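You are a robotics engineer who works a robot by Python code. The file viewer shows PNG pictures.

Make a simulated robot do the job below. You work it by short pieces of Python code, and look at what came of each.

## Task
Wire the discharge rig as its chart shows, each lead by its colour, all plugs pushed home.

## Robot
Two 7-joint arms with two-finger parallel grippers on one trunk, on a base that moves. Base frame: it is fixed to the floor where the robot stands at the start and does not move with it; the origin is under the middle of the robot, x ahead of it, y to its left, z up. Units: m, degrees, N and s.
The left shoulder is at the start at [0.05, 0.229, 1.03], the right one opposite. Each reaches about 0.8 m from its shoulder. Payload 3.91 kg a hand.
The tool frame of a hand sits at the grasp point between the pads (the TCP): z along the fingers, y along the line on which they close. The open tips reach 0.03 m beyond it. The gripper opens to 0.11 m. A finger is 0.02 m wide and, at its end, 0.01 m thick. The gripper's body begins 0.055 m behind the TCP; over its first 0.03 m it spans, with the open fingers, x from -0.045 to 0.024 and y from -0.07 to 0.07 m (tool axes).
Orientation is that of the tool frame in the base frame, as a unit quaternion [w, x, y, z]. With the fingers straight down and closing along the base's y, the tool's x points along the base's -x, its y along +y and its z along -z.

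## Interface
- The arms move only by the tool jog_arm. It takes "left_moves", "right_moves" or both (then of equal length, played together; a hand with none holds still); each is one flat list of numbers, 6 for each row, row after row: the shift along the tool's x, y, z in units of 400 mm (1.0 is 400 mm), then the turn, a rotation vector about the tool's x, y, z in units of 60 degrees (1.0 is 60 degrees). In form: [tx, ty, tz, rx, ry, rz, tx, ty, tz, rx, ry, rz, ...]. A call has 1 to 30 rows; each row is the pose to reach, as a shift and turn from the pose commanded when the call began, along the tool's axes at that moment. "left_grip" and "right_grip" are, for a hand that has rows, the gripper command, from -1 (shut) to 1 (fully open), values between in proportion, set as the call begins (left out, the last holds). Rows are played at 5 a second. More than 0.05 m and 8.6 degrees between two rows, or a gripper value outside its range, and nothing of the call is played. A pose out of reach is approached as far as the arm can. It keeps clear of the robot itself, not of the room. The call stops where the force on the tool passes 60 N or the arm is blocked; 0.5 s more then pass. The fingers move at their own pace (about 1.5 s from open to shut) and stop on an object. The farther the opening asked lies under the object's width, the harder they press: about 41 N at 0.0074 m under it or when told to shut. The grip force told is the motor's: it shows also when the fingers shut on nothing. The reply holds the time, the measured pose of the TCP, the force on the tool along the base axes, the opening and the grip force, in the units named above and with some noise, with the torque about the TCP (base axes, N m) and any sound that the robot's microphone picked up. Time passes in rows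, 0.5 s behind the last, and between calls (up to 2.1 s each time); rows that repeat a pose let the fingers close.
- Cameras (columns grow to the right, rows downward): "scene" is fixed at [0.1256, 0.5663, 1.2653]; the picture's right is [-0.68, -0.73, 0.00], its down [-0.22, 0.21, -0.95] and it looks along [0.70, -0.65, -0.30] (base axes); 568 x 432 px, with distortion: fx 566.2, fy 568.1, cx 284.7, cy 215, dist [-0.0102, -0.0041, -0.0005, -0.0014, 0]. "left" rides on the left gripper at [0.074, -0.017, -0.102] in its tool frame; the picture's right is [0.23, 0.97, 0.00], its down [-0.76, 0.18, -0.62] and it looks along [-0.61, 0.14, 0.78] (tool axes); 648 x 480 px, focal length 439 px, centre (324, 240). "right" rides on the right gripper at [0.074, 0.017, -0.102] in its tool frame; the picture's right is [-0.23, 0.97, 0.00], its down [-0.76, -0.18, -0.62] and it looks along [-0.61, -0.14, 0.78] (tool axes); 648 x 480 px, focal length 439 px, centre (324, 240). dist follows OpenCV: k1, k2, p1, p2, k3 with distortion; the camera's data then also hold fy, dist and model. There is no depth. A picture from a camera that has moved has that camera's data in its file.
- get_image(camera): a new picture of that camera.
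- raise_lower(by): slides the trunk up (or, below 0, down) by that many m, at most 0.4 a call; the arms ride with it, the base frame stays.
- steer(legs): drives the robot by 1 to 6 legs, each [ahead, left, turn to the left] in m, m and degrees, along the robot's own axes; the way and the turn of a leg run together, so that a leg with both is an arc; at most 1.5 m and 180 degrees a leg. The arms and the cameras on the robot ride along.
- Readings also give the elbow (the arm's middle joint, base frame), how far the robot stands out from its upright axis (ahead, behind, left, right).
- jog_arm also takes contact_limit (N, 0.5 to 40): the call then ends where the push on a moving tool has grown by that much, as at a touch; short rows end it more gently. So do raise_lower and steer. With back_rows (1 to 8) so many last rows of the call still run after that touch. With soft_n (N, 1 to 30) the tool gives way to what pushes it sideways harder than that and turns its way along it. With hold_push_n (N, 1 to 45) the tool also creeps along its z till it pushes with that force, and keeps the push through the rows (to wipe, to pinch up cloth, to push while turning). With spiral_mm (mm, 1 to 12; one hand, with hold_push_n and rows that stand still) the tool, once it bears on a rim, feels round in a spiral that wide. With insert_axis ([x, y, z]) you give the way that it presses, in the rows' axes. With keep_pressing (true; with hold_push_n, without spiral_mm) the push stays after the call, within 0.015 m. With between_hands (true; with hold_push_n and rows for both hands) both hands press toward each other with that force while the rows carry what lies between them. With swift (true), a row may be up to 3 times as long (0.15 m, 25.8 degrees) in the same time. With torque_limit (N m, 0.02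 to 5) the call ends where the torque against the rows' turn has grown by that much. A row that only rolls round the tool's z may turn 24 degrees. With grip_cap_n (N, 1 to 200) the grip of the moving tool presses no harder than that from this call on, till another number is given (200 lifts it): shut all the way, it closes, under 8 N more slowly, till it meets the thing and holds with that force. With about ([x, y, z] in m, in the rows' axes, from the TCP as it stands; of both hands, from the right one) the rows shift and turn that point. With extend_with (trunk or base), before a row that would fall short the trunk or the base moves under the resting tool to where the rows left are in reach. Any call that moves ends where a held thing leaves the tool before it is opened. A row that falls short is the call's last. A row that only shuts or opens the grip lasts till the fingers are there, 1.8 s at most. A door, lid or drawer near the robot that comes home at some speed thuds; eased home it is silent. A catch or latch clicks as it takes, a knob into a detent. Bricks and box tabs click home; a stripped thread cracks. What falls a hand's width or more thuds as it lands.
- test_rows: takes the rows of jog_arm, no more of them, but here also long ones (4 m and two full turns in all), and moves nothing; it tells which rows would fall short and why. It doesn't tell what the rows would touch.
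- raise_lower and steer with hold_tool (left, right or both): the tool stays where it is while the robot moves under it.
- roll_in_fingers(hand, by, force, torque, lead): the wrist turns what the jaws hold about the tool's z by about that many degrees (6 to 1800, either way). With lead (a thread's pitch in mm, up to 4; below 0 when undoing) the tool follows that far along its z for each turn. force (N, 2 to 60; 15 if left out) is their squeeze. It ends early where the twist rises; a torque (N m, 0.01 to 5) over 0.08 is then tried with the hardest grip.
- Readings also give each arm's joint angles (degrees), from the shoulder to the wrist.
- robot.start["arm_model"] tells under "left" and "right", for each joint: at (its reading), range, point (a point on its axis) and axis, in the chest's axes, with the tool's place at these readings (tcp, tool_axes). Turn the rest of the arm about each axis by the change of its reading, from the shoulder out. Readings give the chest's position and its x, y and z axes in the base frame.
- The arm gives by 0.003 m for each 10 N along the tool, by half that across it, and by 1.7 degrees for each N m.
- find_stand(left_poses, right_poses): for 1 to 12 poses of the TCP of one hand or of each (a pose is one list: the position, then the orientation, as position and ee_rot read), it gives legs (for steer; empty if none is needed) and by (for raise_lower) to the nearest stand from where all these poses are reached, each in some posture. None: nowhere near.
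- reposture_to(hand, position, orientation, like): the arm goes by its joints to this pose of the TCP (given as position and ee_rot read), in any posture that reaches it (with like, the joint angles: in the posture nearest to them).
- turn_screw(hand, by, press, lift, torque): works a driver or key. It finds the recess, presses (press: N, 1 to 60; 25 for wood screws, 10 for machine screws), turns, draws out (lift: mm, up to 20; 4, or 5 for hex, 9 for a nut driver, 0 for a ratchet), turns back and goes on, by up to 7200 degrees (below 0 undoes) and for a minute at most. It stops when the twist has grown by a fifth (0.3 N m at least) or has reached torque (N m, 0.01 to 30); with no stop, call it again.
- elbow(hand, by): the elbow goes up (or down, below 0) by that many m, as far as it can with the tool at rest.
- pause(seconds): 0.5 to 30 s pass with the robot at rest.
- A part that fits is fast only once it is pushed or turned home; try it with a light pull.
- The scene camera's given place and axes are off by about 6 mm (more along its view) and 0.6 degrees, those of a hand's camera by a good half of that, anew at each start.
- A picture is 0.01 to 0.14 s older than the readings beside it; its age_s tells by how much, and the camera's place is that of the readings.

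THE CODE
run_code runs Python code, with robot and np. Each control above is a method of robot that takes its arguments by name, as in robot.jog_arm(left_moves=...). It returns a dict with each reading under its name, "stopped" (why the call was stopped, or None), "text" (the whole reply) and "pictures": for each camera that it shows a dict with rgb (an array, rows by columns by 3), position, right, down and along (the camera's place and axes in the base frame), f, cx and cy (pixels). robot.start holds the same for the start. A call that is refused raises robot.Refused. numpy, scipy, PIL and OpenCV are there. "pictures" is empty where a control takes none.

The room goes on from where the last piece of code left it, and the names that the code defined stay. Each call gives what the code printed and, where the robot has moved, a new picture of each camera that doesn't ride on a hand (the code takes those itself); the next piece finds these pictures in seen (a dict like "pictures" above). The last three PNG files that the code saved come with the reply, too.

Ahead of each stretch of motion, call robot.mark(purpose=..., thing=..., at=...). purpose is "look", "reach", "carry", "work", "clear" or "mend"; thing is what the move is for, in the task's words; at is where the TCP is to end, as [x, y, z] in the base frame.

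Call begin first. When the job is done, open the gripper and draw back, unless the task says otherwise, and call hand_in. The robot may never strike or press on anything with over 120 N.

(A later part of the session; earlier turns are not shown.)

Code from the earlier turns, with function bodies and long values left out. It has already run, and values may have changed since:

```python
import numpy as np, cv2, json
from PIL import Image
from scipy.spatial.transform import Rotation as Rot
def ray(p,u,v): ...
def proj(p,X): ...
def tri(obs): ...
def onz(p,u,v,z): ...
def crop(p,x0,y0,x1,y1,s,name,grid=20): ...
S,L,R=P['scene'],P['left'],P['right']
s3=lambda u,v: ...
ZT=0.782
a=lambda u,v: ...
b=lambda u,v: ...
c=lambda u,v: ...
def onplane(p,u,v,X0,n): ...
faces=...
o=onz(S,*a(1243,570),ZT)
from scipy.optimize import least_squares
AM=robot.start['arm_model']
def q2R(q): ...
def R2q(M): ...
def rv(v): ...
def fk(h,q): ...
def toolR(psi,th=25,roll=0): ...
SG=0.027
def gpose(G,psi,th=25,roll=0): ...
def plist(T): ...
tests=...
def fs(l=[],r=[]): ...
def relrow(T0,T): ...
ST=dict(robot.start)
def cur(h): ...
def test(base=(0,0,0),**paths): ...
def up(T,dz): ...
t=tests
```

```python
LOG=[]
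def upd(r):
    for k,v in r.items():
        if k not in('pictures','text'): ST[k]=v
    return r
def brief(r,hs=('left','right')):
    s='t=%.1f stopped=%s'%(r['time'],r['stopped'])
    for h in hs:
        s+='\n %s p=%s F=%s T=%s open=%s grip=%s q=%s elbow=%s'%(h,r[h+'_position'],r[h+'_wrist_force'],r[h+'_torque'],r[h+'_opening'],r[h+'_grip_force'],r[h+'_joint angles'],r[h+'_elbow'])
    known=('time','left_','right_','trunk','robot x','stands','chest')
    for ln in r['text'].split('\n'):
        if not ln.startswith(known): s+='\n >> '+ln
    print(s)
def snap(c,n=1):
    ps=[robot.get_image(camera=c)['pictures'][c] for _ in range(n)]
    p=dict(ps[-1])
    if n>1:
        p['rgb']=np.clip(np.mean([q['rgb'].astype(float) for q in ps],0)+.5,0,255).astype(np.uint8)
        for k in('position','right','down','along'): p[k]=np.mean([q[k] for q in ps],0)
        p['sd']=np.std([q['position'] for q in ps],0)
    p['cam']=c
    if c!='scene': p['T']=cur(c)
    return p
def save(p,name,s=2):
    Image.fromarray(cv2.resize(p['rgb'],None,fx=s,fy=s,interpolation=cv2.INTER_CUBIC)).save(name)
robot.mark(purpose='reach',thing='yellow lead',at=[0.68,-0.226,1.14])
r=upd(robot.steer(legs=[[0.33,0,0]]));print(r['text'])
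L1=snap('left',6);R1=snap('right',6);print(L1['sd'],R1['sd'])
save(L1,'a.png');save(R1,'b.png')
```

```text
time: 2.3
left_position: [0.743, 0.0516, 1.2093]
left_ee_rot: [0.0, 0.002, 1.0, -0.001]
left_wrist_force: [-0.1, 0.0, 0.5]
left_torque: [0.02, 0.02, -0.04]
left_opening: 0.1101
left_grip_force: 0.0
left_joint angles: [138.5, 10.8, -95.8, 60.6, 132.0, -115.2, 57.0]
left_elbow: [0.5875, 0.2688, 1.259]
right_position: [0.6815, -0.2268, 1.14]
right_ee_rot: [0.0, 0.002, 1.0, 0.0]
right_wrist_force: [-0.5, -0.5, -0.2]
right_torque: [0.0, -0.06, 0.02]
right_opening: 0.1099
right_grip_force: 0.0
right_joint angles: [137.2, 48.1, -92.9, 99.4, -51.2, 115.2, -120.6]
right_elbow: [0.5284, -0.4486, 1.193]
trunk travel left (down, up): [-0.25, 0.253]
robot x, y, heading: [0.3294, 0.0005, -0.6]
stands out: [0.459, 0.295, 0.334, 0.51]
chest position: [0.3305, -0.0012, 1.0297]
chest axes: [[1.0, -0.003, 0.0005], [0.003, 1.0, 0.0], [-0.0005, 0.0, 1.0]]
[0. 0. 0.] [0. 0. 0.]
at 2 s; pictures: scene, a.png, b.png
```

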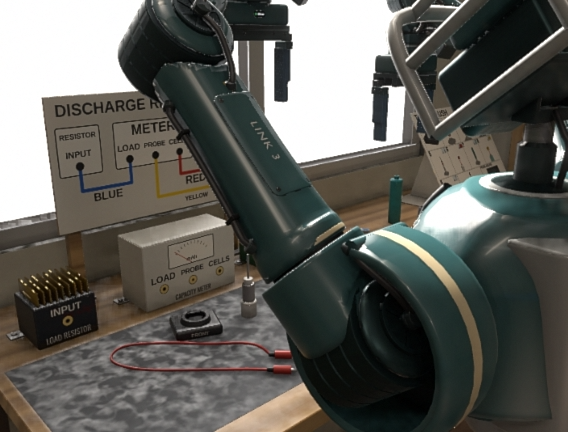

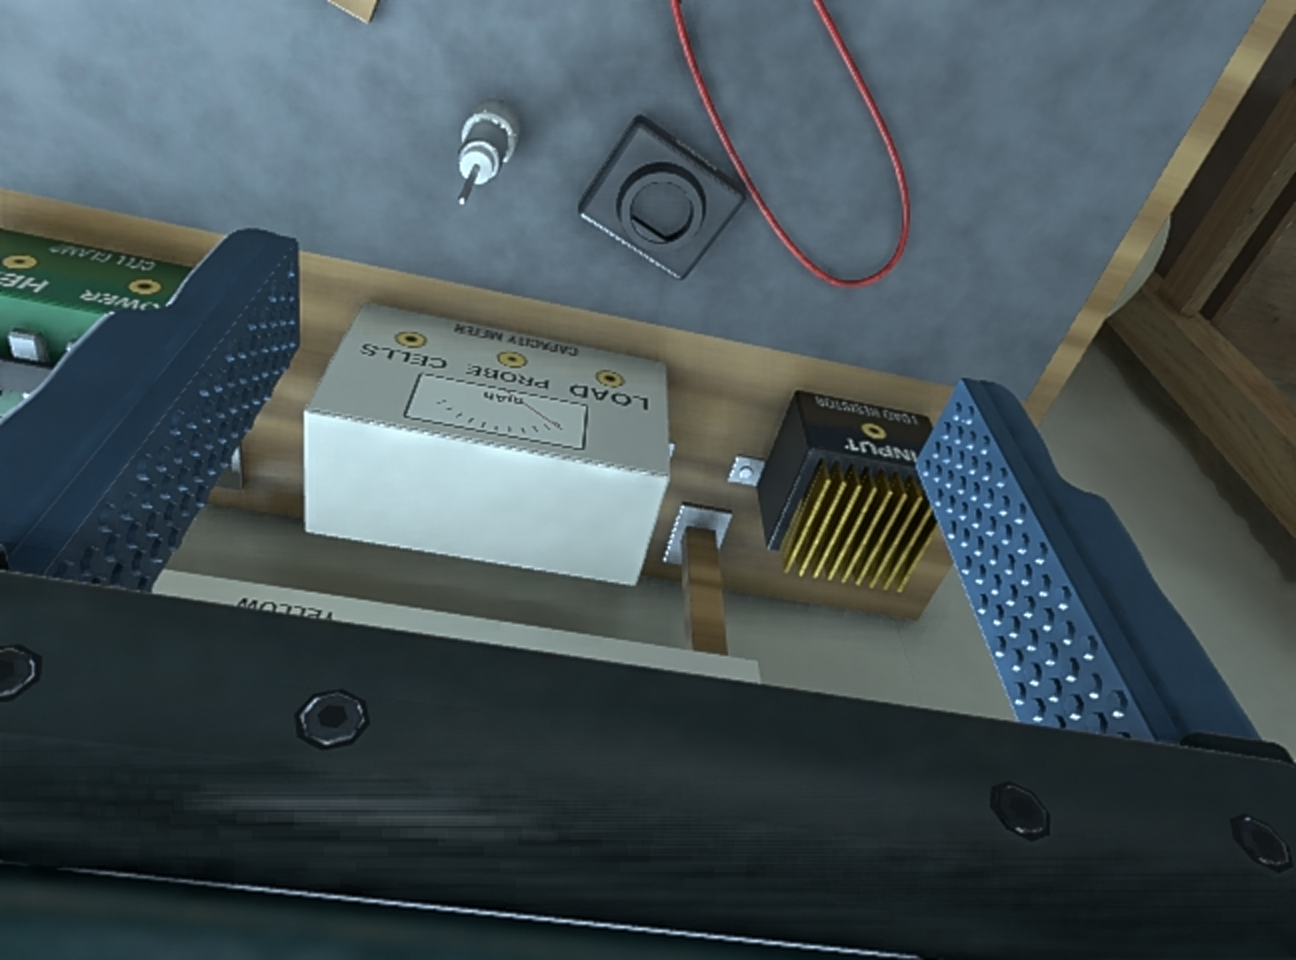

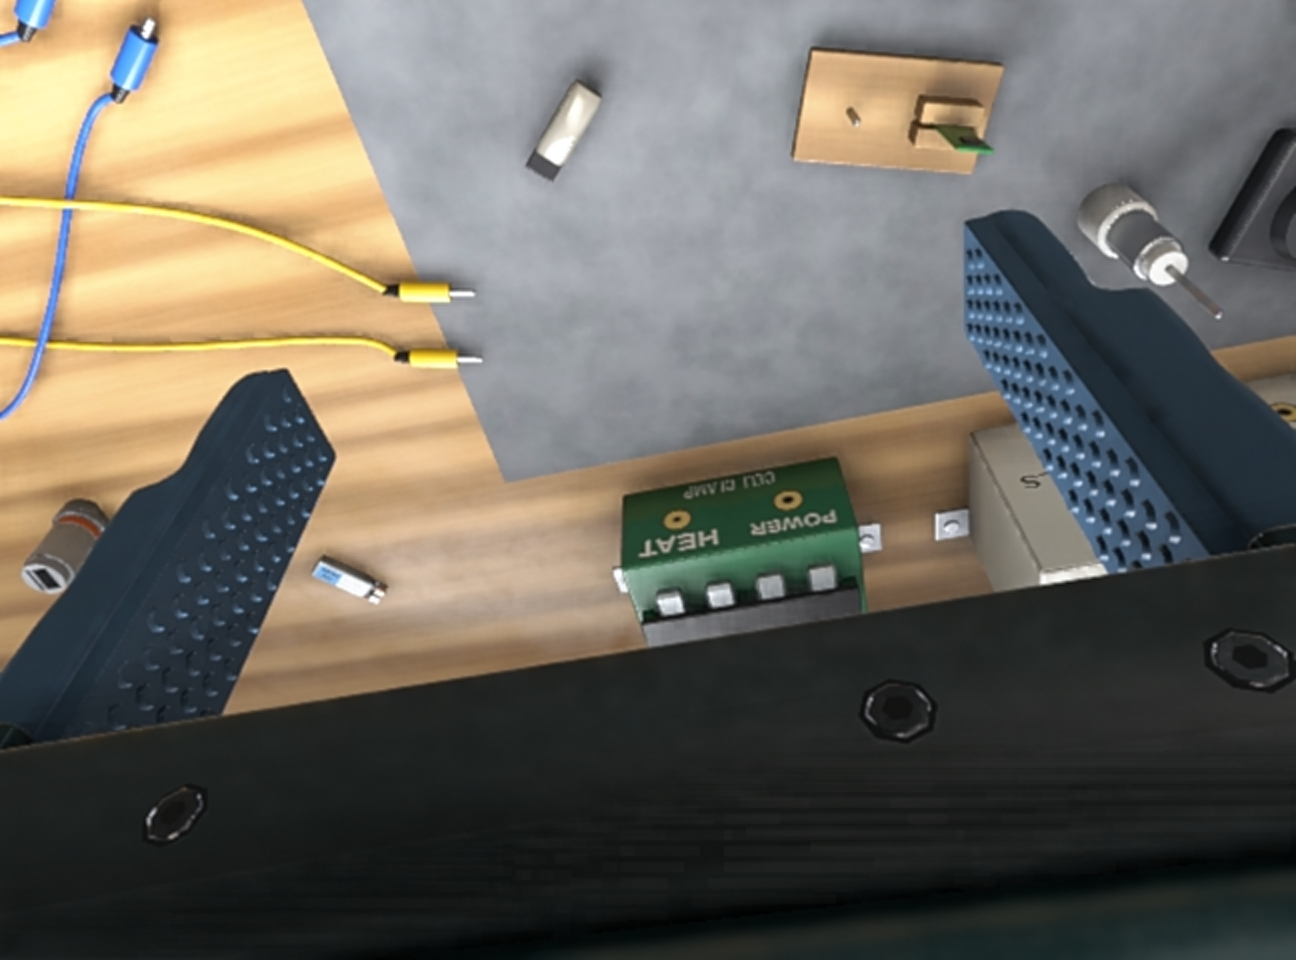

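```python
L0,R0=L,R
L0['T']=(np.array(robot.start['left_position']),q2R(robot.start['left_ee_rot']));R0['T']=(np.array(robot.start['right_position']),q2R(robot.start['right_ee_rot']))
L0['cam']='left';R0['cam']='right';S['cam']='scene'
def camintool(p):
    t0,M=p['T'];return M.T@(p['position']-t0),M.T@np.column_stack([p['right'],p['down'],p['along']])
for p in (L0,L1,R0,R1): print(camintool(p)[0],camintool(p)[1].T.ravel())
r1=robot.get_image(camera='right');r2=robot.get_image(camera='right')
print(r1['text'],r1['taken'],np.abs(r1['pictures']['right']['rgb'].astype(int)-r2['pictures']['right']['rgb']).mean())
crop(R1,120,120,260,240,10,'a.png',10)
crop(R1,300,90,648,300,5,'b.png',10)
crop(L1,0,40,500,240,4,'c.png',20)
```

```text
[ 0.0743 -0.0185 -0.1032] [ 0.2274  0.9738  0.0023 -0.7614  0.1794 -0.6229 -0.607   0.1399  0.7823]
[ 0.0732 -0.018  -0.1025] [ 0.2272  0.9738 -0.0019 -0.7622  0.1765 -0.6228 -0.6062  0.143   0.7823]
[ 0.0733  0.018  -0.1023] [-0.2265  0.974   0.0002 -0.761  -0.1768 -0.6242 -0.6078 -0.1415  0.7813]
[ 0.0753  0.0175 -0.1043] [-0.2272  0.9738  0.0008 -0.762  -0.1773 -0.6227 -0.6064 -0.142   0.7824]
taken  16.9296199845679
at 2 s; pictures: a.png, b.png, c.png
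```

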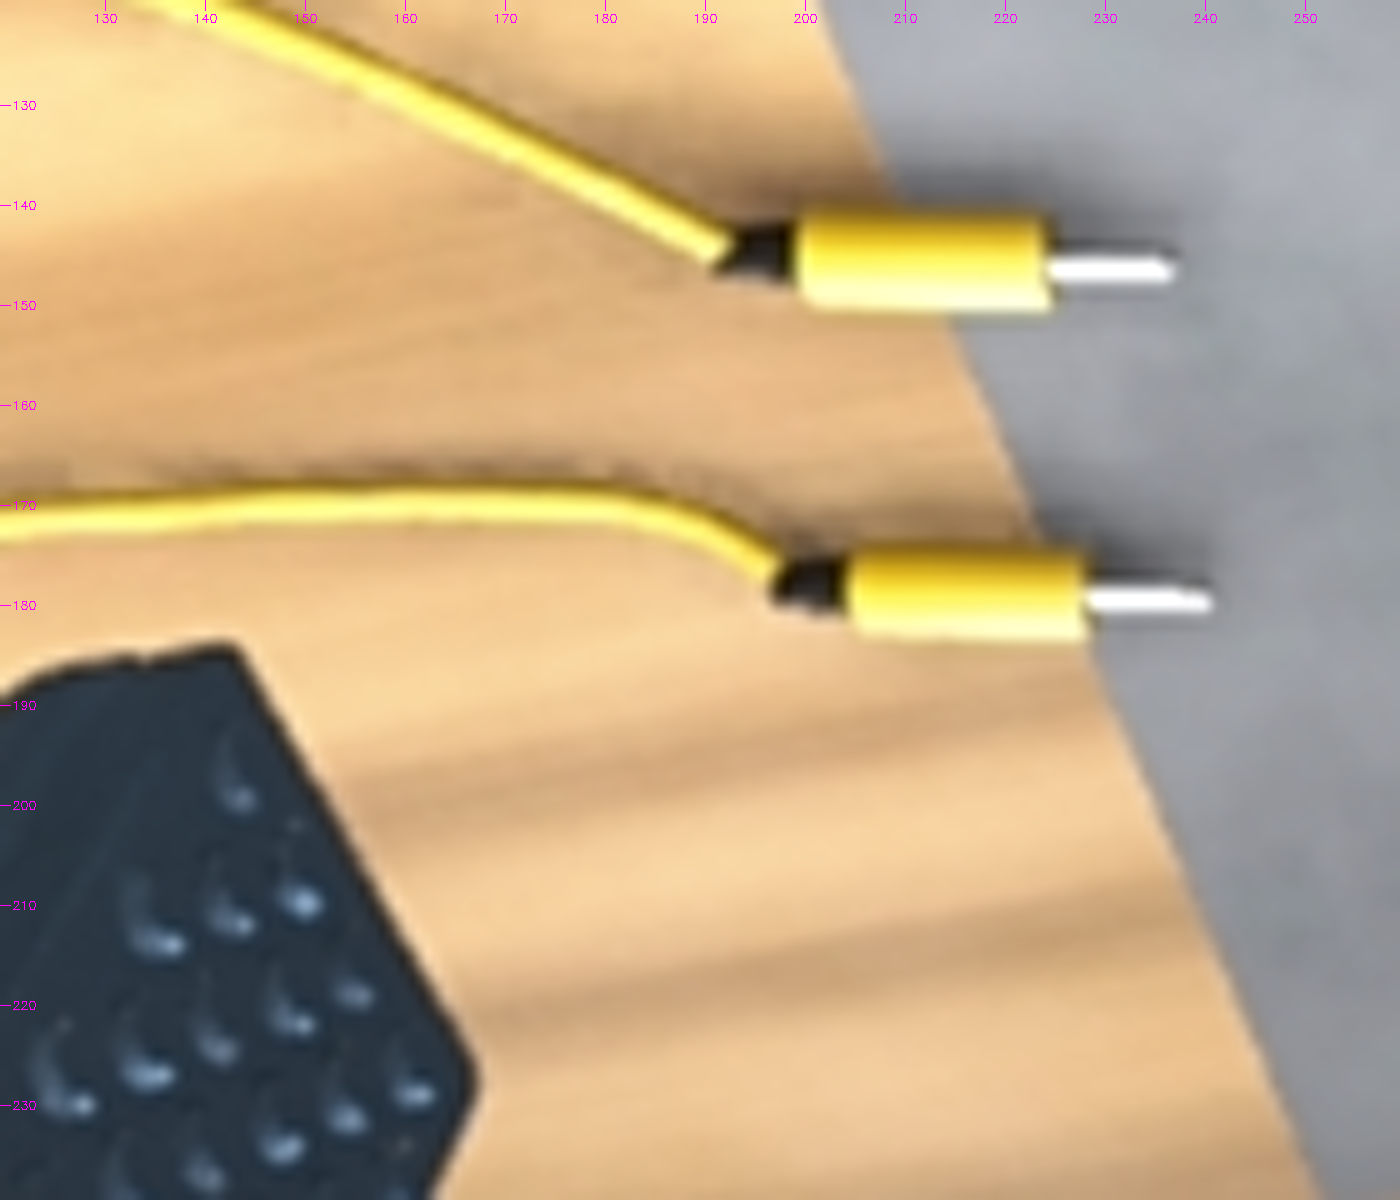

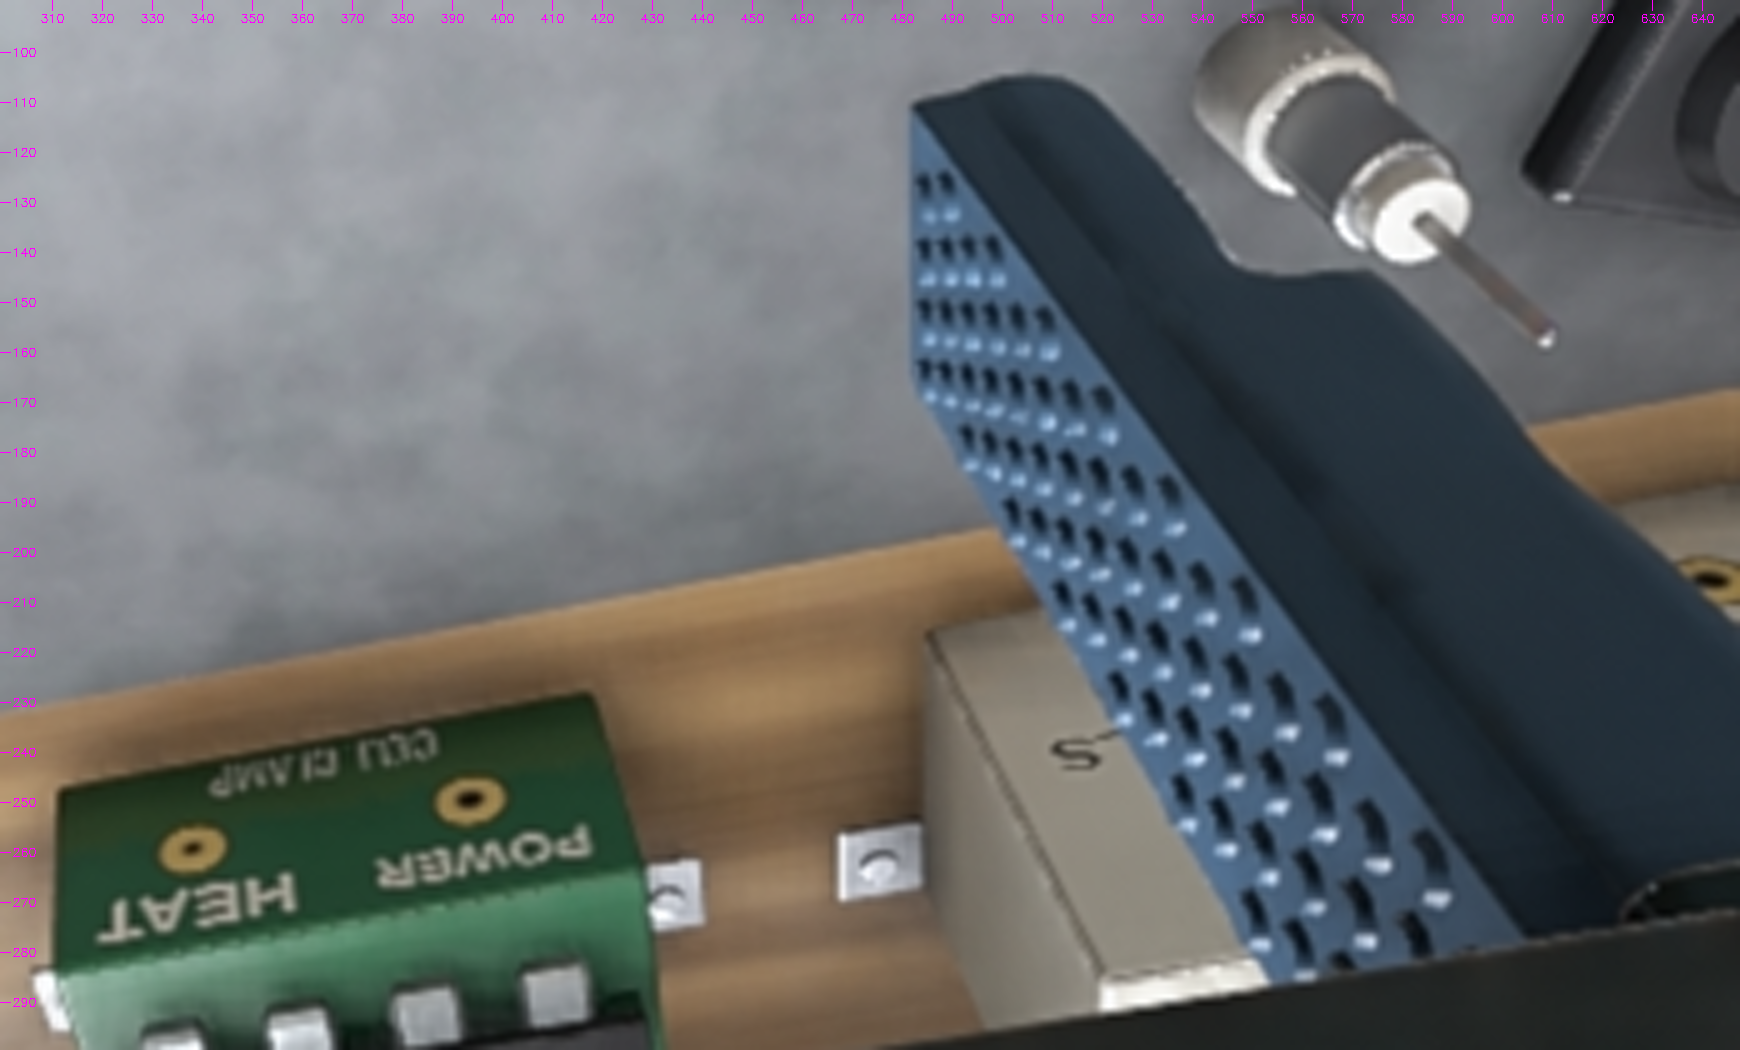

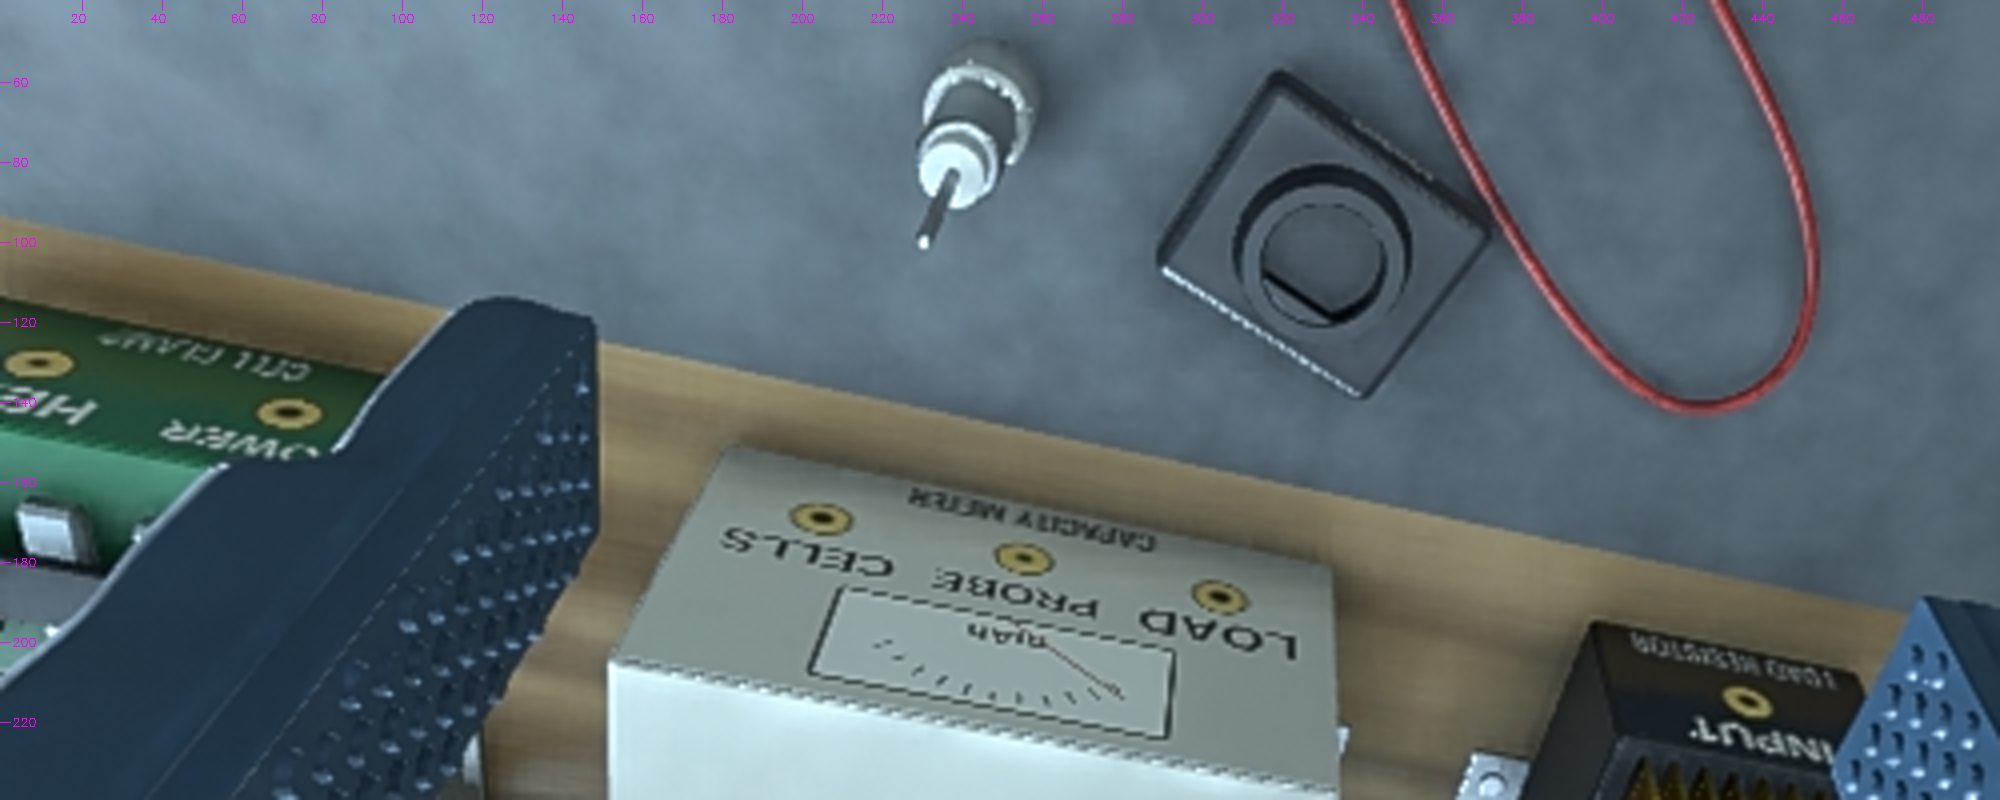

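```python
def cp(x0,y0,s): return lambda u,v:(x0+(u+.5)/s-.5,y0+(v+.5)/s-.5)
def nomR(h):
    sg=1 if h=='left' else -1
    M=np.array([[0.2270*sg,0.9739,0],[-0.7617,0.1775*sg,-0.6232],[-0.6069,0.1415*sg,0.7821]]).T
    U,_,V=np.linalg.svd(M);return U@V
NOMP={'left':np.array([0.074,-0.0175,-0.1025]),'right':np.array([0.074,0.0175,-0.1025])}
def toolcam(h,cal=None):
    p,M=NOMP[h].copy(),nomR(h)
    if cal is not None: p=p+cal[:3];M=rv(cal[3:6])@M
    return dict(position=p,right=M[:,0],down=M[:,1],along=M[:,2],f=438.8,cx=CX,cy=CY)
CX,CY=323.5,239.5
FING={'right':[((143,183.5),1,-1),((167.5,227.5),-1,-1),((481.5,110),1,1),((481.8,166),-1,1)],'left':[((148.5,119.5),1,-1),((149.3,172),-1,-1),((481,188.5),1,1),((457.5,232),-1,1)]}
for h in FING:
    for uv,sx,sy in FING[h]: print(h,onplane(toolcam(h),*uv,[0,.055*sy,0],np.array([0,1.,0])))
ra=cp(120,120,10);rb=cp(300,90,5);lc=cp(0,40,4);h2=cp(0,0,2)
VIEWS={'S':S,'L0':L0,'R0':R0,'L1':L1,'R1':R1}
OBS={'HEAT':{'S':a(1504,220),'L1':lc(38,363),'R1':rb(192,848)},
'POWER':{'S':a(1390,258),'L1':lc(288,412),'R1':rb(470,800)},
'CELLS':{'S':a(1098,353),'L1':lc(821,518),'R1':rb(1711,580)},
'PROBE':{'S':a(965,398),'L1':lc(1024,558)},'LOAD':{'S':a(821,445),'L1':lc(1220,597)},'INPUT':{'S':a(338,603),'L1':lc(1747,702)},
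'shaft':{'S':a(1238,271),'L1':lc(923,241),'R1':rb(1546,339)},
'mtop':{'S':a(1240,390),'L1':lc(953,174),'R1':rb(1421,219),'L0':c(561,784)},
'matc':{'S':b(978,860),'R0':cp(100,230,5)(785,101)},
'matc2':{'S':b(248,604),'R1':h2(505,482)},
'pin':{'S':b(186,868),'L0':c(157,395),'R1':h2(856,122)},
'jig1':{'L0':c(372,503),'R1':h2(972,173),'L1':h2(369,23),'S':a(1462,538)},
'y1tip':{'S':b(406,666),'R1':ra(1213,602)},'y2tip':{'S':b(475,710),'R1':ra(1176,270)},
'metBR':{'S':a(1172,410),'L1':lc(730,445),'R1':rb(928,632)},'metBL':{'S':a(737,560),'L1':lc(1331,567)},
'metTR':{'S':a(1165,116),'L1':lc(610,661),'R1':rb(1100,980)},'metTL':{'S':a(710,240),'L1':lc(1338,790)},
'clBL':{'S':a(1328,352),'R1':rb(595,692)},'clBR':{'S':a(1557,275),'R1':rb(57,790)},
'resBR':{'S':a(490,650),'L1':lc(1594,621)},
'b1':{'S':s3(1406,817),'R0':cp(100,230,5)(531,270),'R1':h2(134,60)},
}
def view_T(p):
    # tool pose: mean of the reading and of what the picture's camera place implies
    h=p['cam'];Mc=np.column_stack([p['right'],p['down'],p['along']]);U,_,V=np.linalg.svd(Mc);M=U@V@nomR(h).T
    t1=p['position']-M@NOMP[h]
    return (t1+p['T'][0])/2, M@rv(Rot.from_matrix(M.T@p['T'][1]).as_rotvec()*0.3)
CAL={'left':np.zeros(6),'right':np.zeros(6),'scene':np.zeros(6)}
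def wc(p,cal=None,dv=None):
    h=p['cam'];cal=CAL[h] if cal is None else cal
    q=dict(p)
    if h=='scene':
        M=rv(cal[3:6])@np.column_stack([p['right'],p['down'],p['along']]);pos=p['position']+cal[:3]
    else:
        if 'TT' not in p: p['TT']=view_T(p)
        t0,M0=p['TT']
        if dv is None: dv=p.get('dv')
        if dv is not None: t0=t0+dv[:3];M0=rv(dv[3:])@M0
        tc=toolcam(h,cal);pos=t0+M0@tc['position'];M=M0@np.column_stack([tc['right'],tc['down'],tc['along']]);q['cx'],q['cy']=CX,CY
    q.update(position=pos,right=M[:,0],down=M[:,1],along=M[:,2]);return q
PT={}
def bundle(show=True):
    names=[n for n in OBS if len(OBS[n])>1];vs=[v for v in VIEWS if VIEWS[v]['cam']!='scene'];hs=['left','right','scene']
    x0=np.concatenate([CAL[h] for h in hs]+[[0.0095,0.03,0.055]]+[np.zeros(6) for v in vs]+[tri([(wc(VIEWS[v]),*uv) for v,uv in OBS[n].items()])[0] for n in names])
    def un(x):
        cal={h:x[6*i:6*i+6] for i,h in enumerate(hs)};fg=x[18:21];dv={v:x[21+6*i:27+6*i] for i,v in enumerate(vs)};o=21+6*len(vs)
        return cal,fg,dv,{n:x[o+3*i:o+3*i+3] for i,n in enumerate(names)}
    def res(x,det=False):
        cal,fg,dv,X=un(x);r=[];D={}
        W={v:wc(p,cal[p['cam']],dv.get(v)) for v,p in VIEWS.items()}
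        for n in names:
            for v,uv in OBS[n].items():
                e=proj(W[v],X[n])-uv;r+=list(e/0.5);D[n,v]=e
        for h in FING:
            for uv,sx,sy in FING[h]:
                e=proj(toolcam(h,cal[h]),[sx*fg[0],sy*fg[2],fg[1]])-uv;r+=list(e/1.0);D[h,sx,sy]=e
        for h in hs:
            k=1.7 if h=='scene' else 1
            r+=list(cal[h][:3]/(.0025*k))+list(cal[h][3:]/(.005*k))
        r+=list((fg-[.01,.03,.055])/[.001,.002,.0005])
        for v in vs: r+=list(dv[v][:3]/.0004)+list(dv[v][3:]/.0012)
        return D if det else np.array(r)
    so=least_squares(res,x0,loss='soft_l1',f_scale=1.5,x_scale=0.001)
    cal,fg,dv,X=un(so.x)
    for h in hs: CAL[h]=cal[h].copy()
    for v in vs: VIEWS[v]['dv']=dv[v].copy()
    PT.update(X)
    if show:
        print('cost',so.cost,'n',len(so.fun),'finger',fg)
        for h in hs: print(h,cal[h][:3]*1000,np.degrees(cal[h][3:]))
        for v in vs: print(v,(dv[v][:3]*1000).round(2),np.degrees(dv[v][3:]).round(2),end='; ')
        print()
        print({k:e.round(1).tolist() for k,e in res(so.x,True).items() if np.linalg.norm(e)>1.0})
        for n in names: print(n,X[n])
bundle()
```

```text
right [ 0.0159 -0.055   0.0178]
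right [-0.0019 -0.055   0.0175]
right [0.0075 0.055  0.036 ]
right [-0.0138  0.055   0.0362]
left [ 0.0119 -0.055   0.0184]
left [-0.0058 -0.055   0.0183]
left [0.0067 0.055  0.0292]
left [-0.0133  0.055   0.0294]
cost 265.96296794594696 n 173 finger [0.0096 0.0278 0.0555]
left [0.9748 1.7951 1.0185] [-0.0709  0.2912 -0.0232]
right [-3.1323  2.5252  2.798 ] [-0.3946  0.0334 -0.088 ]
scene [ 2.6627 -3.4894  1.2516] [-0.2998 -0.1977 -0.1566]
L0 [-0.11 -0.03 -0.08] [ 0.    0.04 -0.01]; R0 [-0.03  0.02 -0.03] [0.   0.01 0.  ]; L1 [ 0.07  0.01 -0.03] [-0.   -0.02  0.01]; R1 [0.05 0.03 0.14] [ 0.01 -0.01 -0.  ]; 
{('CELLS', 'S'): [-0.3, -28.2], ('CELLS', 'L1'): [44.6, -11.6], ('jig1', 'L0'): [1.1, 0.0], ('jig1', 'S'): [-0.4, -1.1]}
HEAT [ 0.9577 -0.2677  0.8358]
POWER [ 0.9579 -0.1995  0.8359]
CELLS [0.8788 0.012  0.9301]
PROBE [0.9587 0.0171 0.8362]
LOAD [0.9589 0.0792 0.8364]
INPUT [0.9599 0.2568 0.8364]
shaft [ 0.8331 -0.0135  0.9143]
mtop [ 0.8325 -0.0133  0.87  ]
matc [ 0.6175 -0.3701  0.8008]
matc2 [ 0.9313 -0.3733  0.8002]
pin [ 0.7507 -0.1387  0.8258]
jig1 [ 0.7942 -0.0825  0.8065]
y1tip [ 0.8391 -0.3543  0.8068]
y2tip [ 0.8003 -0.3449  0.8041]
metBR [ 0.9606 -0.0817  0.8005]
metBL [0.9594 0.1159 0.8032]
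metTR [ 0.9613 -0.0826  0.9225]
metTL [0.9598 0.1159 0.924 ]
clBL [ 0.9586 -0.1638  0.8029]
clBR [ 0.9598 -0.3029  0.8003]
resBR [0.9608 0.2088 0.8017]
b1 [ 0.6529 -0.4534  0.8087]
at 2 s; pictures: none, as the robot has not moved
```

```python
del OBS['CELLS']['R1']
for h in CAL: CAL[h]=np.zeros(6)
bundle()
for n in('CELLS','PROBE','LOAD'): print(n,proj(wc(R1),PT[n]),rb(1711,580))
```

```text
cost 16.93546371539388 n 171 finger [0.0096 0.0276 0.0555]
left [0.9893 1.6431 0.811 ] [-0.1202  0.3006 -0.0258]
right [-2.9901  2.3931  2.4959] [-0.4205  0.0314 -0.1583]
scene [ 2.0182 -3.6367 -0.0598] [-0.3246 -0.2773 -0.1348]
L0 [-0.1  -0.01 -0.07] [ 0.    0.03 -0.01]; R0 [-0.05 -0.02 -0.03] [-0.    0.01 -0.01]; L1 [ 0.15 -0.05 -0.03] [-0.   -0.02  0.  ]; R1 [-0.02  0.11  0.13] [ 0.01 -0.01  0.01]; 
{('jig1', 'L0'): [1.0, 0.1], ('jig1', 'S'): [-0.4, -1.1]}
HEAT [ 0.9572 -0.2669  0.8365]
POWER [ 0.9574 -0.1989  0.8366]
CELLS [ 0.9582 -0.0449  0.8368]
PROBE [0.9586 0.0173 0.8364]
LOAD [0.9588 0.0794 0.8366]
INPUT [0.9599 0.2569 0.8366]
shaft [ 0.8327 -0.0132  0.9147]
mtop [ 0.8322 -0.013   0.8704]
matc [ 0.6177 -0.3698  0.8008]
matc2 [ 0.9311 -0.3725  0.8008]
pin [ 0.7504 -0.1383  0.826 ]
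jig1 [ 0.794  -0.0821  0.8068]
y1tip [ 0.8391 -0.3538  0.8072]
y2tip [ 0.8003 -0.3444  0.8044]
metBR [ 0.9601 -0.0811  0.8012]
metBL [0.9593 0.1161 0.8034]
metTR [ 0.9607 -0.0822  0.9233]
metTL [0.9598 0.1161 0.9241]
clBL [ 0.9581 -0.1631  0.8035]
clBR [ 0.9595 -0.3021  0.8009]
resBR [0.9608 0.2089 0.8019]
b1 [ 0.6531 -0.4532  0.8088]
CELLS [526.6109 226.2535] (641.8, 205.6)
PROBE [583.2452 216.0563] (641.8, 205.6)
LOAD [642.0069 205.7204] (641.8, 205.6)
at 2 s; pictures: none, as the robot has not moved
```

```python
OBS['LOAD']['R1']=rb(1711,580)
for n,vs in (('b1',('R0','R1')),('mtop',('L0','L1')),('jig1',('L0','L1')),('HEAT',('L1','R1')),('pin',('L0','R1'))):
    print(n,tri([(VIEWS[v],*OBS[n][v]) for v in vs]),PT[n])
bundle(False)
ZT=0.8005
W=wc(R1)
for nm,f_,b_,t_,e_ in (('y1',(1085,598),(848,590),(1213,602),(772,587)),('y2',(1048,267),(798,259),(1176,270),(720,254))):
    F,B,T_,E=[onz(W,*ra(*q),ZT+.0055) for q in(f_,b_,t_,e_)]
    print(nm,F,B,T_,E,'body',np.linalg.norm(F-B),'pin',np.linalg.norm(T_-F),'tail',np.linalg.norm(E-B),'hdg',np.degrees(np.arctan2(*(T_-E)[[1,0]])))
print('dia',9.6*np.dot(F-W['position'],W['along'])/438.8)
def ik(h,T,q0,base=None,w=1e-3,iters=60):
    base=np.array(ST['chest position']) if base is None else np.array(base)
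    lo,hi=np.array(AM[h]['range']).T
    def f(q):
        p,M,_=fk(h,q)
        return np.concatenate([(p+base-T[0])*1000,Rot.from_matrix(M.T@T[1]).as_rotvec()*300,w*(q-q0)])
    so=least_squares(f,np.clip(q0,lo+.01,hi-.01),bounds=(lo,hi),max_nfev=iters)
    return so.x,np.linalg.norm(so.fun[:6]),fk(h,so.x)[2][3]+base
def lerpT(A,B,s): return A[0]+(B[0]-A[0])*s, A[1]@rv(Rot.from_matrix(A[1].T@B[1]).as_rotvec()*s)
def follow(h,q,path,base=None,n=6):
    b_=np.array(ST['chest position']) if base is None else np.array(base)
    p,M,_=fk(h,q);A=(p+b_,M)
    for B in path:
        worst=0
        for s in np.linspace(0,1,n+1)[1:]:
            q,e,el=ik(h,lerpT(A,B,s),np.array(q),base,w=0.01);worst=max(worst,e)
        print(B[0],q.round(0),'err %.1f'%worst,'elbow',el.round(2));A=B
    return q
ZS=0.8365
Tl=gpose([.823,-.385,.90],76)
for q0 in ([110,50,-80,70,110,-80,-30],[80,50,-60,70,70,-80,-30],[60,40,-40,80,40,-80,-30]):
    q,e,el=ik('right',Tl,np.array(q0,float));print(q.round(1),e,el)
    follow('right',q,[gpose([.83,-.382,.806],76),gpose([.92,-.267,ZS],0),gpose([.79,-.373,.806],76),gpose([.92,-.1,.9],40),gpose([.945,.017,ZS],0,25,15),gpose([.75,0,.95],-60),gpose([.66,.08,.807],-134),gpose([.75,-.1,1.1],-30),gpose([.945,-.2,ZS],0)])
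```

```text
b1 (array([ 0.6483, -0.459 ,  0.8146]), [0.0, 0.0]) [ 0.6531 -0.4532  0.8088]
mtop (array([ 0.8336, -0.0163,  0.876 ]), [0.7, 0.7]) [ 0.8322 -0.013   0.8704]
jig1 (array([ 0.7964, -0.0863,  0.8116]), [1.7, 1.7]) [ 0.794  -0.0821  0.8068]
HEAT (array([ 0.9657, -0.2768,  0.827 ]), [1.7, 1.7]) [ 0.9572 -0.2669  0.8365]
pin (array([ 0.748 , -0.143 ,  0.8324]), [3.7, 3.7]) [ 0.7504 -0.1383  0.826 ]
y1 [ 0.8359 -0.3681  0.806 ] [ 0.8287 -0.3939  0.806 ] [ 0.8398 -0.3541  0.806 ] [ 0.8263 -0.4021  0.806 ] body 0.026789891277438853 pin 0.014510752091127677 tail 0.00856365334857607 hdg 74.3210749698817
y2 [ 0.7962 -0.3572  0.806 ] [ 0.7891 -0.383   0.806 ] [ 0.7997 -0.3438  0.806 ] [ 0.7866 -0.3909  0.806 ] body 0.02682014334272856 pin 0.013778093380293855 tail 0.008311369821974267 hdg 74.40754578821773
dia 0.010377052847295558
[ 96.8  69.4 -87.   80.8 113.3 -88.5 -62.9] 1.010646051800472e-05 [ 0.5072 -0.5133  1.0459]
[ 0.8272 -0.3931  0.8305] [ 87.  69. -91.  81. 113. -76. -68.] err 0.0 elbow [ 0.51 -0.51  1.02]
[ 0.9086 -0.267   0.861 ] [ 95.  50. -96.  93.  75. -70.  46.] err 0.0 elbow [ 0.59 -0.46  1.04]
[ 0.7872 -0.3841  0.8305] [ 87.  76. -91.  92. 111. -74. -64.] err 0.0 elbow [ 0.47 -0.53  1.02]
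[ 0.9113 -0.1073  0.9245] [100.  33. -92.  84.  93. -69.  12.] err 0.0 elbow [ 0.65 -0.38  1.07]
[0.9336 0.0233 0.8601] [  97.   -6. -105.   55.   76.  -82.   60.] err 0.0 elbow [ 0.68 -0.18  1.06]
[0.7443 0.0099 0.9745] [ 112.    2.  -92.   89.   97. -110.  144.] err 0.0 elbow [ 0.67 -0.22  1.14]
[0.6679 0.0882 0.8315] [ 126.  -23. -143.   75.  164.  -75.  172.] err 92.2 elbow [ 0.62 -0.1   1.18]
[ 0.7401 -0.0943  1.1245] [ 158.   17. -122.   98.  127.  -85.   90.] err 22.4 elbow [ 0.5  -0.3   1.31]
[ 0.9336 -0.2     0.861 ] [ 119.   28. -136.   86.   99.  -47.   53.] err 0.0 elbow [ 0.63 -0.36  1.16]
[ 74.6  66.6 -55.7  80.8 103.1 -97.  -60.1] 0.0005003830486698869 [ 0.517  -0.508   1.0038]
[ 0.8272 -0.3931  0.8305] [ 64.  67. -59.  81. 102. -85. -65.] err 0.0 elbow [ 0.51 -0.51  0.98]
[ 0.9086 -0.267   0.861 ] [ 72.  47. -64.  93.  62. -84.  40.] err 0.0 elbow [ 0.6  -0.45  0.97]
[ 0.7872 -0.3841  0.8305] [ 59.  74. -57.  92. 104. -81. -61.] err 0.0 elbow [ 0.47 -0.52  0.99]
[ 0.9113 -0.1073  0.9245] [ 82.  30. -65.  84.  76. -85.  11.] err 0.0 elbow [ 0.66 -0.37  1.  ]
[0.9336 0.0233 0.8601] [ 84.  -6. -80.  55.  51. -94.  54.] err 0.0 elbow [ 0.69 -0.18  1.  ]
[0.7443 0.0099 0.9745] [ 107.    2.  -87.   89.   93. -115.  145.] err 0.0 elbow [ 0.68 -0.22  1.12]
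[0.6679 0.0882 0.8315] [ 126.  -23. -143.   75.  164.  -75.  172.] err 92.2 elbow [ 0.62 -0.1   1.18]
[ 0.7401 -0.0943  1.1245] [ 158.   17. -122.   98.  127.  -85.   90.] err 22.4 elbow [ 0.5  -0.3   1.31]
[ 0.9336 -0.2     0.861 ] [ 119.   28. -136.   86.   99.  -47.   53.] err 0.0 elbow [ 0.63 -0.36  1.16]
[  62.6   61.4  -36.    80.8   94.6 -104.5  -58.9] 0.0004297647921063194 [ 0.5288 -0.4968  0.971 ]
[ 0.8272 -0.3931  0.8305] [ 51.  61. -38.  81.  92. -93. -64.] err 0.0 elbow [ 0.51 -0.5   0.94]
[ 0.9086 -0.267   0.861 ] [ 60.  41. -45.  93.  52. -93.  34.] err 0.0 elbow [ 0.6  -0.42  0.92]
[ 0.7872 -0.3841  0.8305] [ 42.  68. -32.  92.  96. -90. -60.] err 0.0 elbow [ 0.48 -0.51  0.95]
[ 0.9113 -0.1073  0.9245] [ 72.  24. -49.  84.  64. -95.   7.] err 0.0 elbow [ 0.66 -0.34  0.95]
[0.9336 0.0233 0.8601] [ 77.  -8. -66.  55.  35. -99.  48.] err 0.0 elbow [ 0.68 -0.17  0.97]
[0.7443 0.0099 0.9745] [ 107.    2.  -87.   89.   93. -115.  145.] err 0.0 elbow [ 0.68 -0.22  1.12]
[0.6679 0.0882 0.8315] [ 126.  -23. -143.   75.  164.  -75.  172.] err 92.2 elbow [ 0.62 -0.1   1.18]
[ 0.7401 -0.0943  1.1245] [ 158.   17. -122.   98.  127.  -85.   90.] err 22.4 elbow [ 0.5  -0.3   1.31]
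[ 0.9336 -0.2     0.861 ] [ 119.   28. -136.   86.   99.  -47.   53.] err 0.0 elbow [ 0.63 -0.36  1.16]
at 2 s; pictures: none, as the robot has not moved
```

```python
from scipy.interpolate import PchipInterpolator
SG=0.028
RD=np.diag([-1.,1,-1])
def par(T):
    e=Rot.from_matrix(T[1]@RD).as_euler('ZXY',degrees=True)
    return np.array([*(T[0]+SG*T[1][:,2]),e[0],-e[2],-e[1]])
def unpar(v): return gpose(v[:3],v[3],v[4],v[5])
def tdist(A,B): return np.linalg.norm(A[0]-B[0]),np.degrees(np.linalg.norm(Rot.from_matrix(A[1].T@B[1]).as_rotvec()))
def plan(paths,n=None,vmax=0.04,wmax=8.0,knots=None,T0=None):
    T0=T0 or {h:cur(h) for h in paths};sp={};tot=0
    for h,wp in paths.items():
        V=np.array([par(T0[h])]+[np.array(w,float) for w in wp])
        d=[max(a_/vmax,b_/wmax,1e-3) for a_,b_ in (tdist(unpar(V[i]),unpar(V[i+1])) for i in range(len(V)-1))]
        s=np.concatenate([[0],np.cumsum(d)]);tot=max(tot,s[-1]);s=s/s[-1]
        if knots and h in knots: s=np.array([0]+list(knots[h]))
        sp[h]=PchipInterpolator(s,V) if len(V)>2 else (lambda u,V=V:V[0]+(V[1]-V[0])*u)
    N=n or max(2,int(np.ceil(tot+2)))
    while True:
        ramp=min(3,N/2);tt=np.arange(N)+.5;w=np.minimum(1,np.minimum(tt,N-tt)/ramp);u=np.cumsum(w)/w.sum()
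        out={h:[unpar(sp[h](x)) for x in u] for h in paths};ok=True
        for h in paths:
            seq=[T0[h]]+out[h]
            for A,B in zip(seq,seq[1:]):
                a_,b_=tdist(A,B)
                if a_>min(.049,vmax*1.25) or b_>min(8.5,wmax*1.25): ok=False
        if ok or N>80: return out,T0
        N+=1
def rowsof(out,T0): return {h+'_moves':[float(v) for T in out[h] for v in relrow(T0[h],T)] for h in out}
def gv(o): return float(np.clip(2*o/0.11-1,-1,1))
def go(left=None,right=None,lo=None,ro=None,n=None,vmax=0.04,wmax=8.0,knots=None,dry=False,T0=None,**kw):
    paths={h:w for h,w in(('left',left),('right',right)) if w is not None}
    out,T0=plan(paths,n,vmax,wmax,knots,T0);N=len(next(iter(out.values())))
    if N>30: print('too long',N);return None
    rows=rowsof(out,T0);tx=robot.test_rows(**rows)['text']
    if dry or 'every row is in reach' not in tx or 'short' in tx: print(N,'rows:',tx);return None
    if lo is not None: kw['left_grip']=gv(lo)
    if ro is not None: kw['right_grip']=gv(ro)
    r=upd(robot.jog_arm(**rows,**kw));brief(r,list(paths))
    for h in paths: print('  G',h,par(cur(h)),'aim',np.array(paths[h][-1]))
    return r
def mark(purpose,thing,v): robot.mark(purpose=purpose,thing=thing,at=[round(float(x),4) for x in unpar(v)[0]])
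W=wc(L0)
for nm,q in dict(r1=[(793,230),(812,252),(873,320),(890,340)],r2=[(920,157),(937,180),(995,255),(1012,275)]).items():
    T_,F,B,E=[onz(W,*c(*u),ZT+.0065) for u in q];print(nm,T_,F,B,E,np.degrees(np.arctan2(*(T_-E)[[1,0]])),np.linalg.norm(F-B),np.linalg.norm(T_-F))
cab=[(885,345),(880,410),(900,480),(960,580),(1050,690),(1150,785),(1220,825),(1280,833),(1345,800),(1355,745),(1330,680),(1250,575),(1130,440),(1030,330),(1005,285)]
X=np.array([onz(W,*c(*u),ZT+.002) for u in cab]);print('len',np.linalg.norm(np.diff(X,axis=0),axis=1).sum());print(X[:,:2].round(3).tolist())
W=wc(R1)
print('jig',[onz(W,*h2(*u),ZT+.006)[:2] for u in[(812,47),(1003,65),(972,173),(795,158)]],'usb',onz(W,*h2(565,130),ZT+.005))
print('holder',[onz(wc(L1),*lc(*u),ZT+.015)[:2] for u in[(1278,72),(1490,232),(1365,398),(1160,262)]])
print('batt',onz(wc(R0),453,246,ZT+.005))
def testp(**paths): return test(**{h:[unpar(np.array(v,float)) for v in w] for h,w in paths.items()})
print(testp(left=[[.70,.06,1.0,-70,10,0],[.683,.046,.87,-134,20,0],[.683,.046,.807,-134,20,0],[.70,.07,.9,-134,20,0],[.8,.31,1.0,-90,20,0],[.8,.31,1.0,-90,20,0],[.76,.25,1.1,-50,20,0],[.72,-.1,1.12,0,20,0],[.85,-.12,.95,0,20,0],[.94,-.045,.837,0,20,0]],
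 right=[[.66,-.22,1.1,0,5,0],[.66,-.22,1.1,0,5,0],[.66,-.22,1.1,0,5,0],[.66,-.22,1.1,-20,5,0],[.64,-.02,.95,-100,20,0],[.653,.077,.807,-134,20,0],[.65,.0,1.05,-100,20,0],[.72,-.33,1.12,0,20,0],[.85,-.33,.95,0,20,0],[.9,-.27,.87,0,20,0]]))
crop(seen['scene'],200,0,480,160,5,'a.png')
```

```text
r1 [0.6706 0.0255 0.807 ] [0.6765 0.0315 0.807 ] [0.6952 0.0513 0.807 ] [0.7009 0.0571 0.807 ] -133.7928967636128 0.027194016916813973 0.00842377380395781
r2 [0.6404 0.0552 0.807 ] [0.6464 0.0608 0.807 ] [0.6663 0.0804 0.807 ] [0.6717 0.0862 0.807 ] -135.19029872700426 0.02797070777351904 0.008195741570616949
len 0.5233008226688568
[[0.706, 0.056], [0.729, 0.058], [0.754, 0.068], [0.789, 0.093], [0.83, 0.13], [0.866, 0.172], [0.88, 0.2], [0.879, 0.221], [0.858, 0.238], [0.832, 0.234], [0.805, 0.217], [0.767, 0.18], [0.724, 0.132], [0.692, 0.095], [0.678, 0.085]]
jig [array([ 0.7191, -0.1522]), array([ 0.7469, -0.0672]), array([ 0.7947, -0.0814]), array([ 0.7671, -0.166 ])] usb [ 0.7287 -0.272   0.8055]
holder [array([0.8055, 0.0638]), array([0.8349, 0.1326]), array([0.8926, 0.1104]), array([0.8646, 0.042 ])]
batt [ 0.6663 -0.1204  0.8055]
every row is in reach
at 2 s; pictures: scene, a.png
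```

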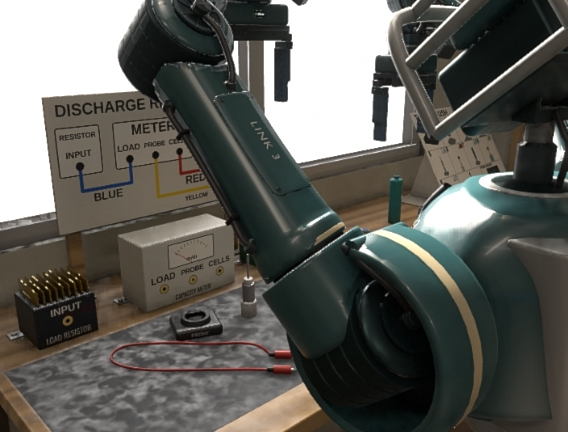

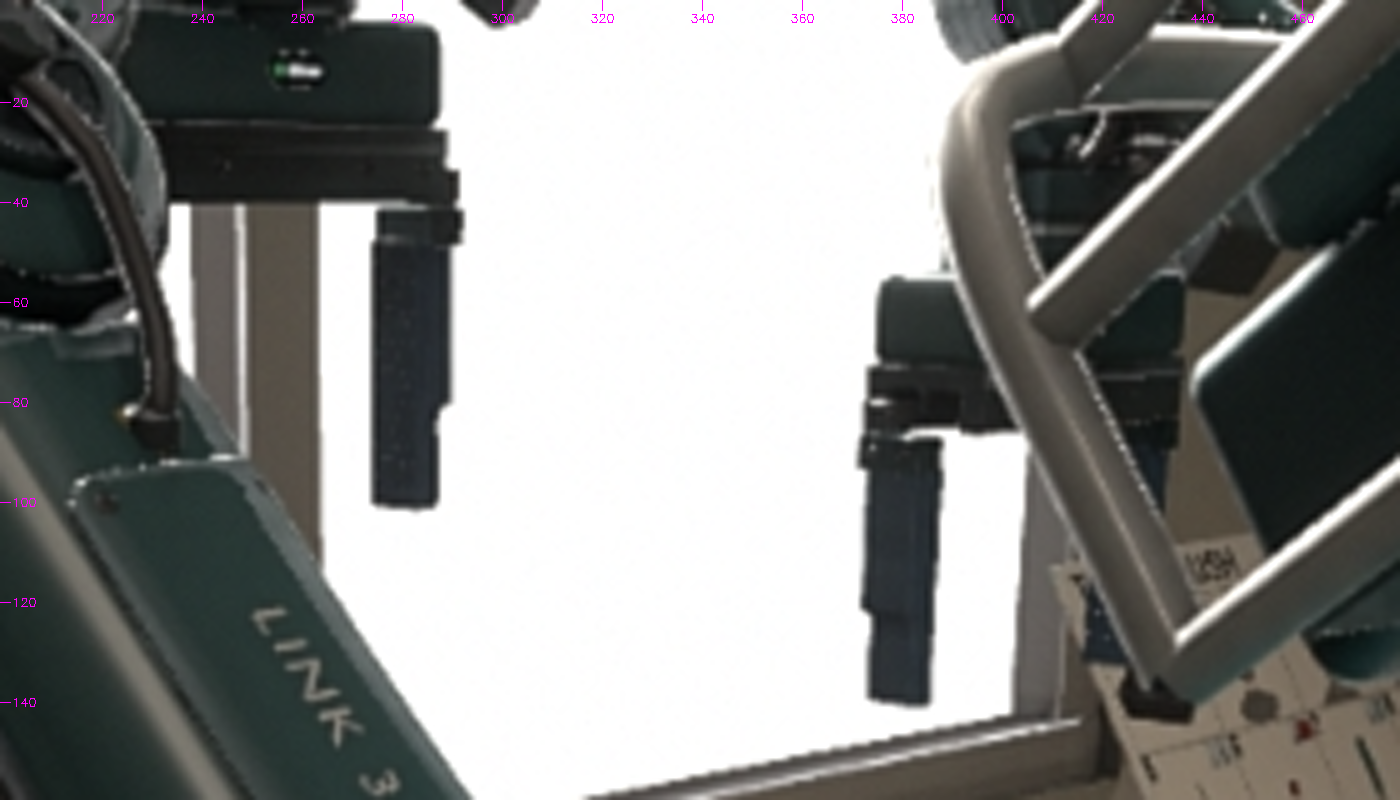

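```python
mark('reach','red lead, first plug',[.6872,.0427,.807,-134,20,0])
r=go(left=[[.692,.048,.857,-134,20,0]],lo=0.034)
L2=snap('left',4);save(L2,'a.png')
```

```text
t=6.5 stopped=None
 left p=[0.7005, 0.0559, 0.8844] F=[1.6, 0.3, 0.1] T=[0.01, 0.01, 0.02] open=0.0347 grip=0.1 q=[93.3, 34.4, -87.6, 109.2, 111.4, -82.9, -59.4] elbow=[0.651, 0.3868, 1.0425]
 >> left joints allow a turn about the tool's z of: [110.0, -270.0]
  G left [   0.6937    0.049     0.8581 -133.8846   20.1864    0.2096] aim [   0.692    0.048    0.857 -134.      20.       0.   ]
at 6 s; pictures: scene, a.png
```

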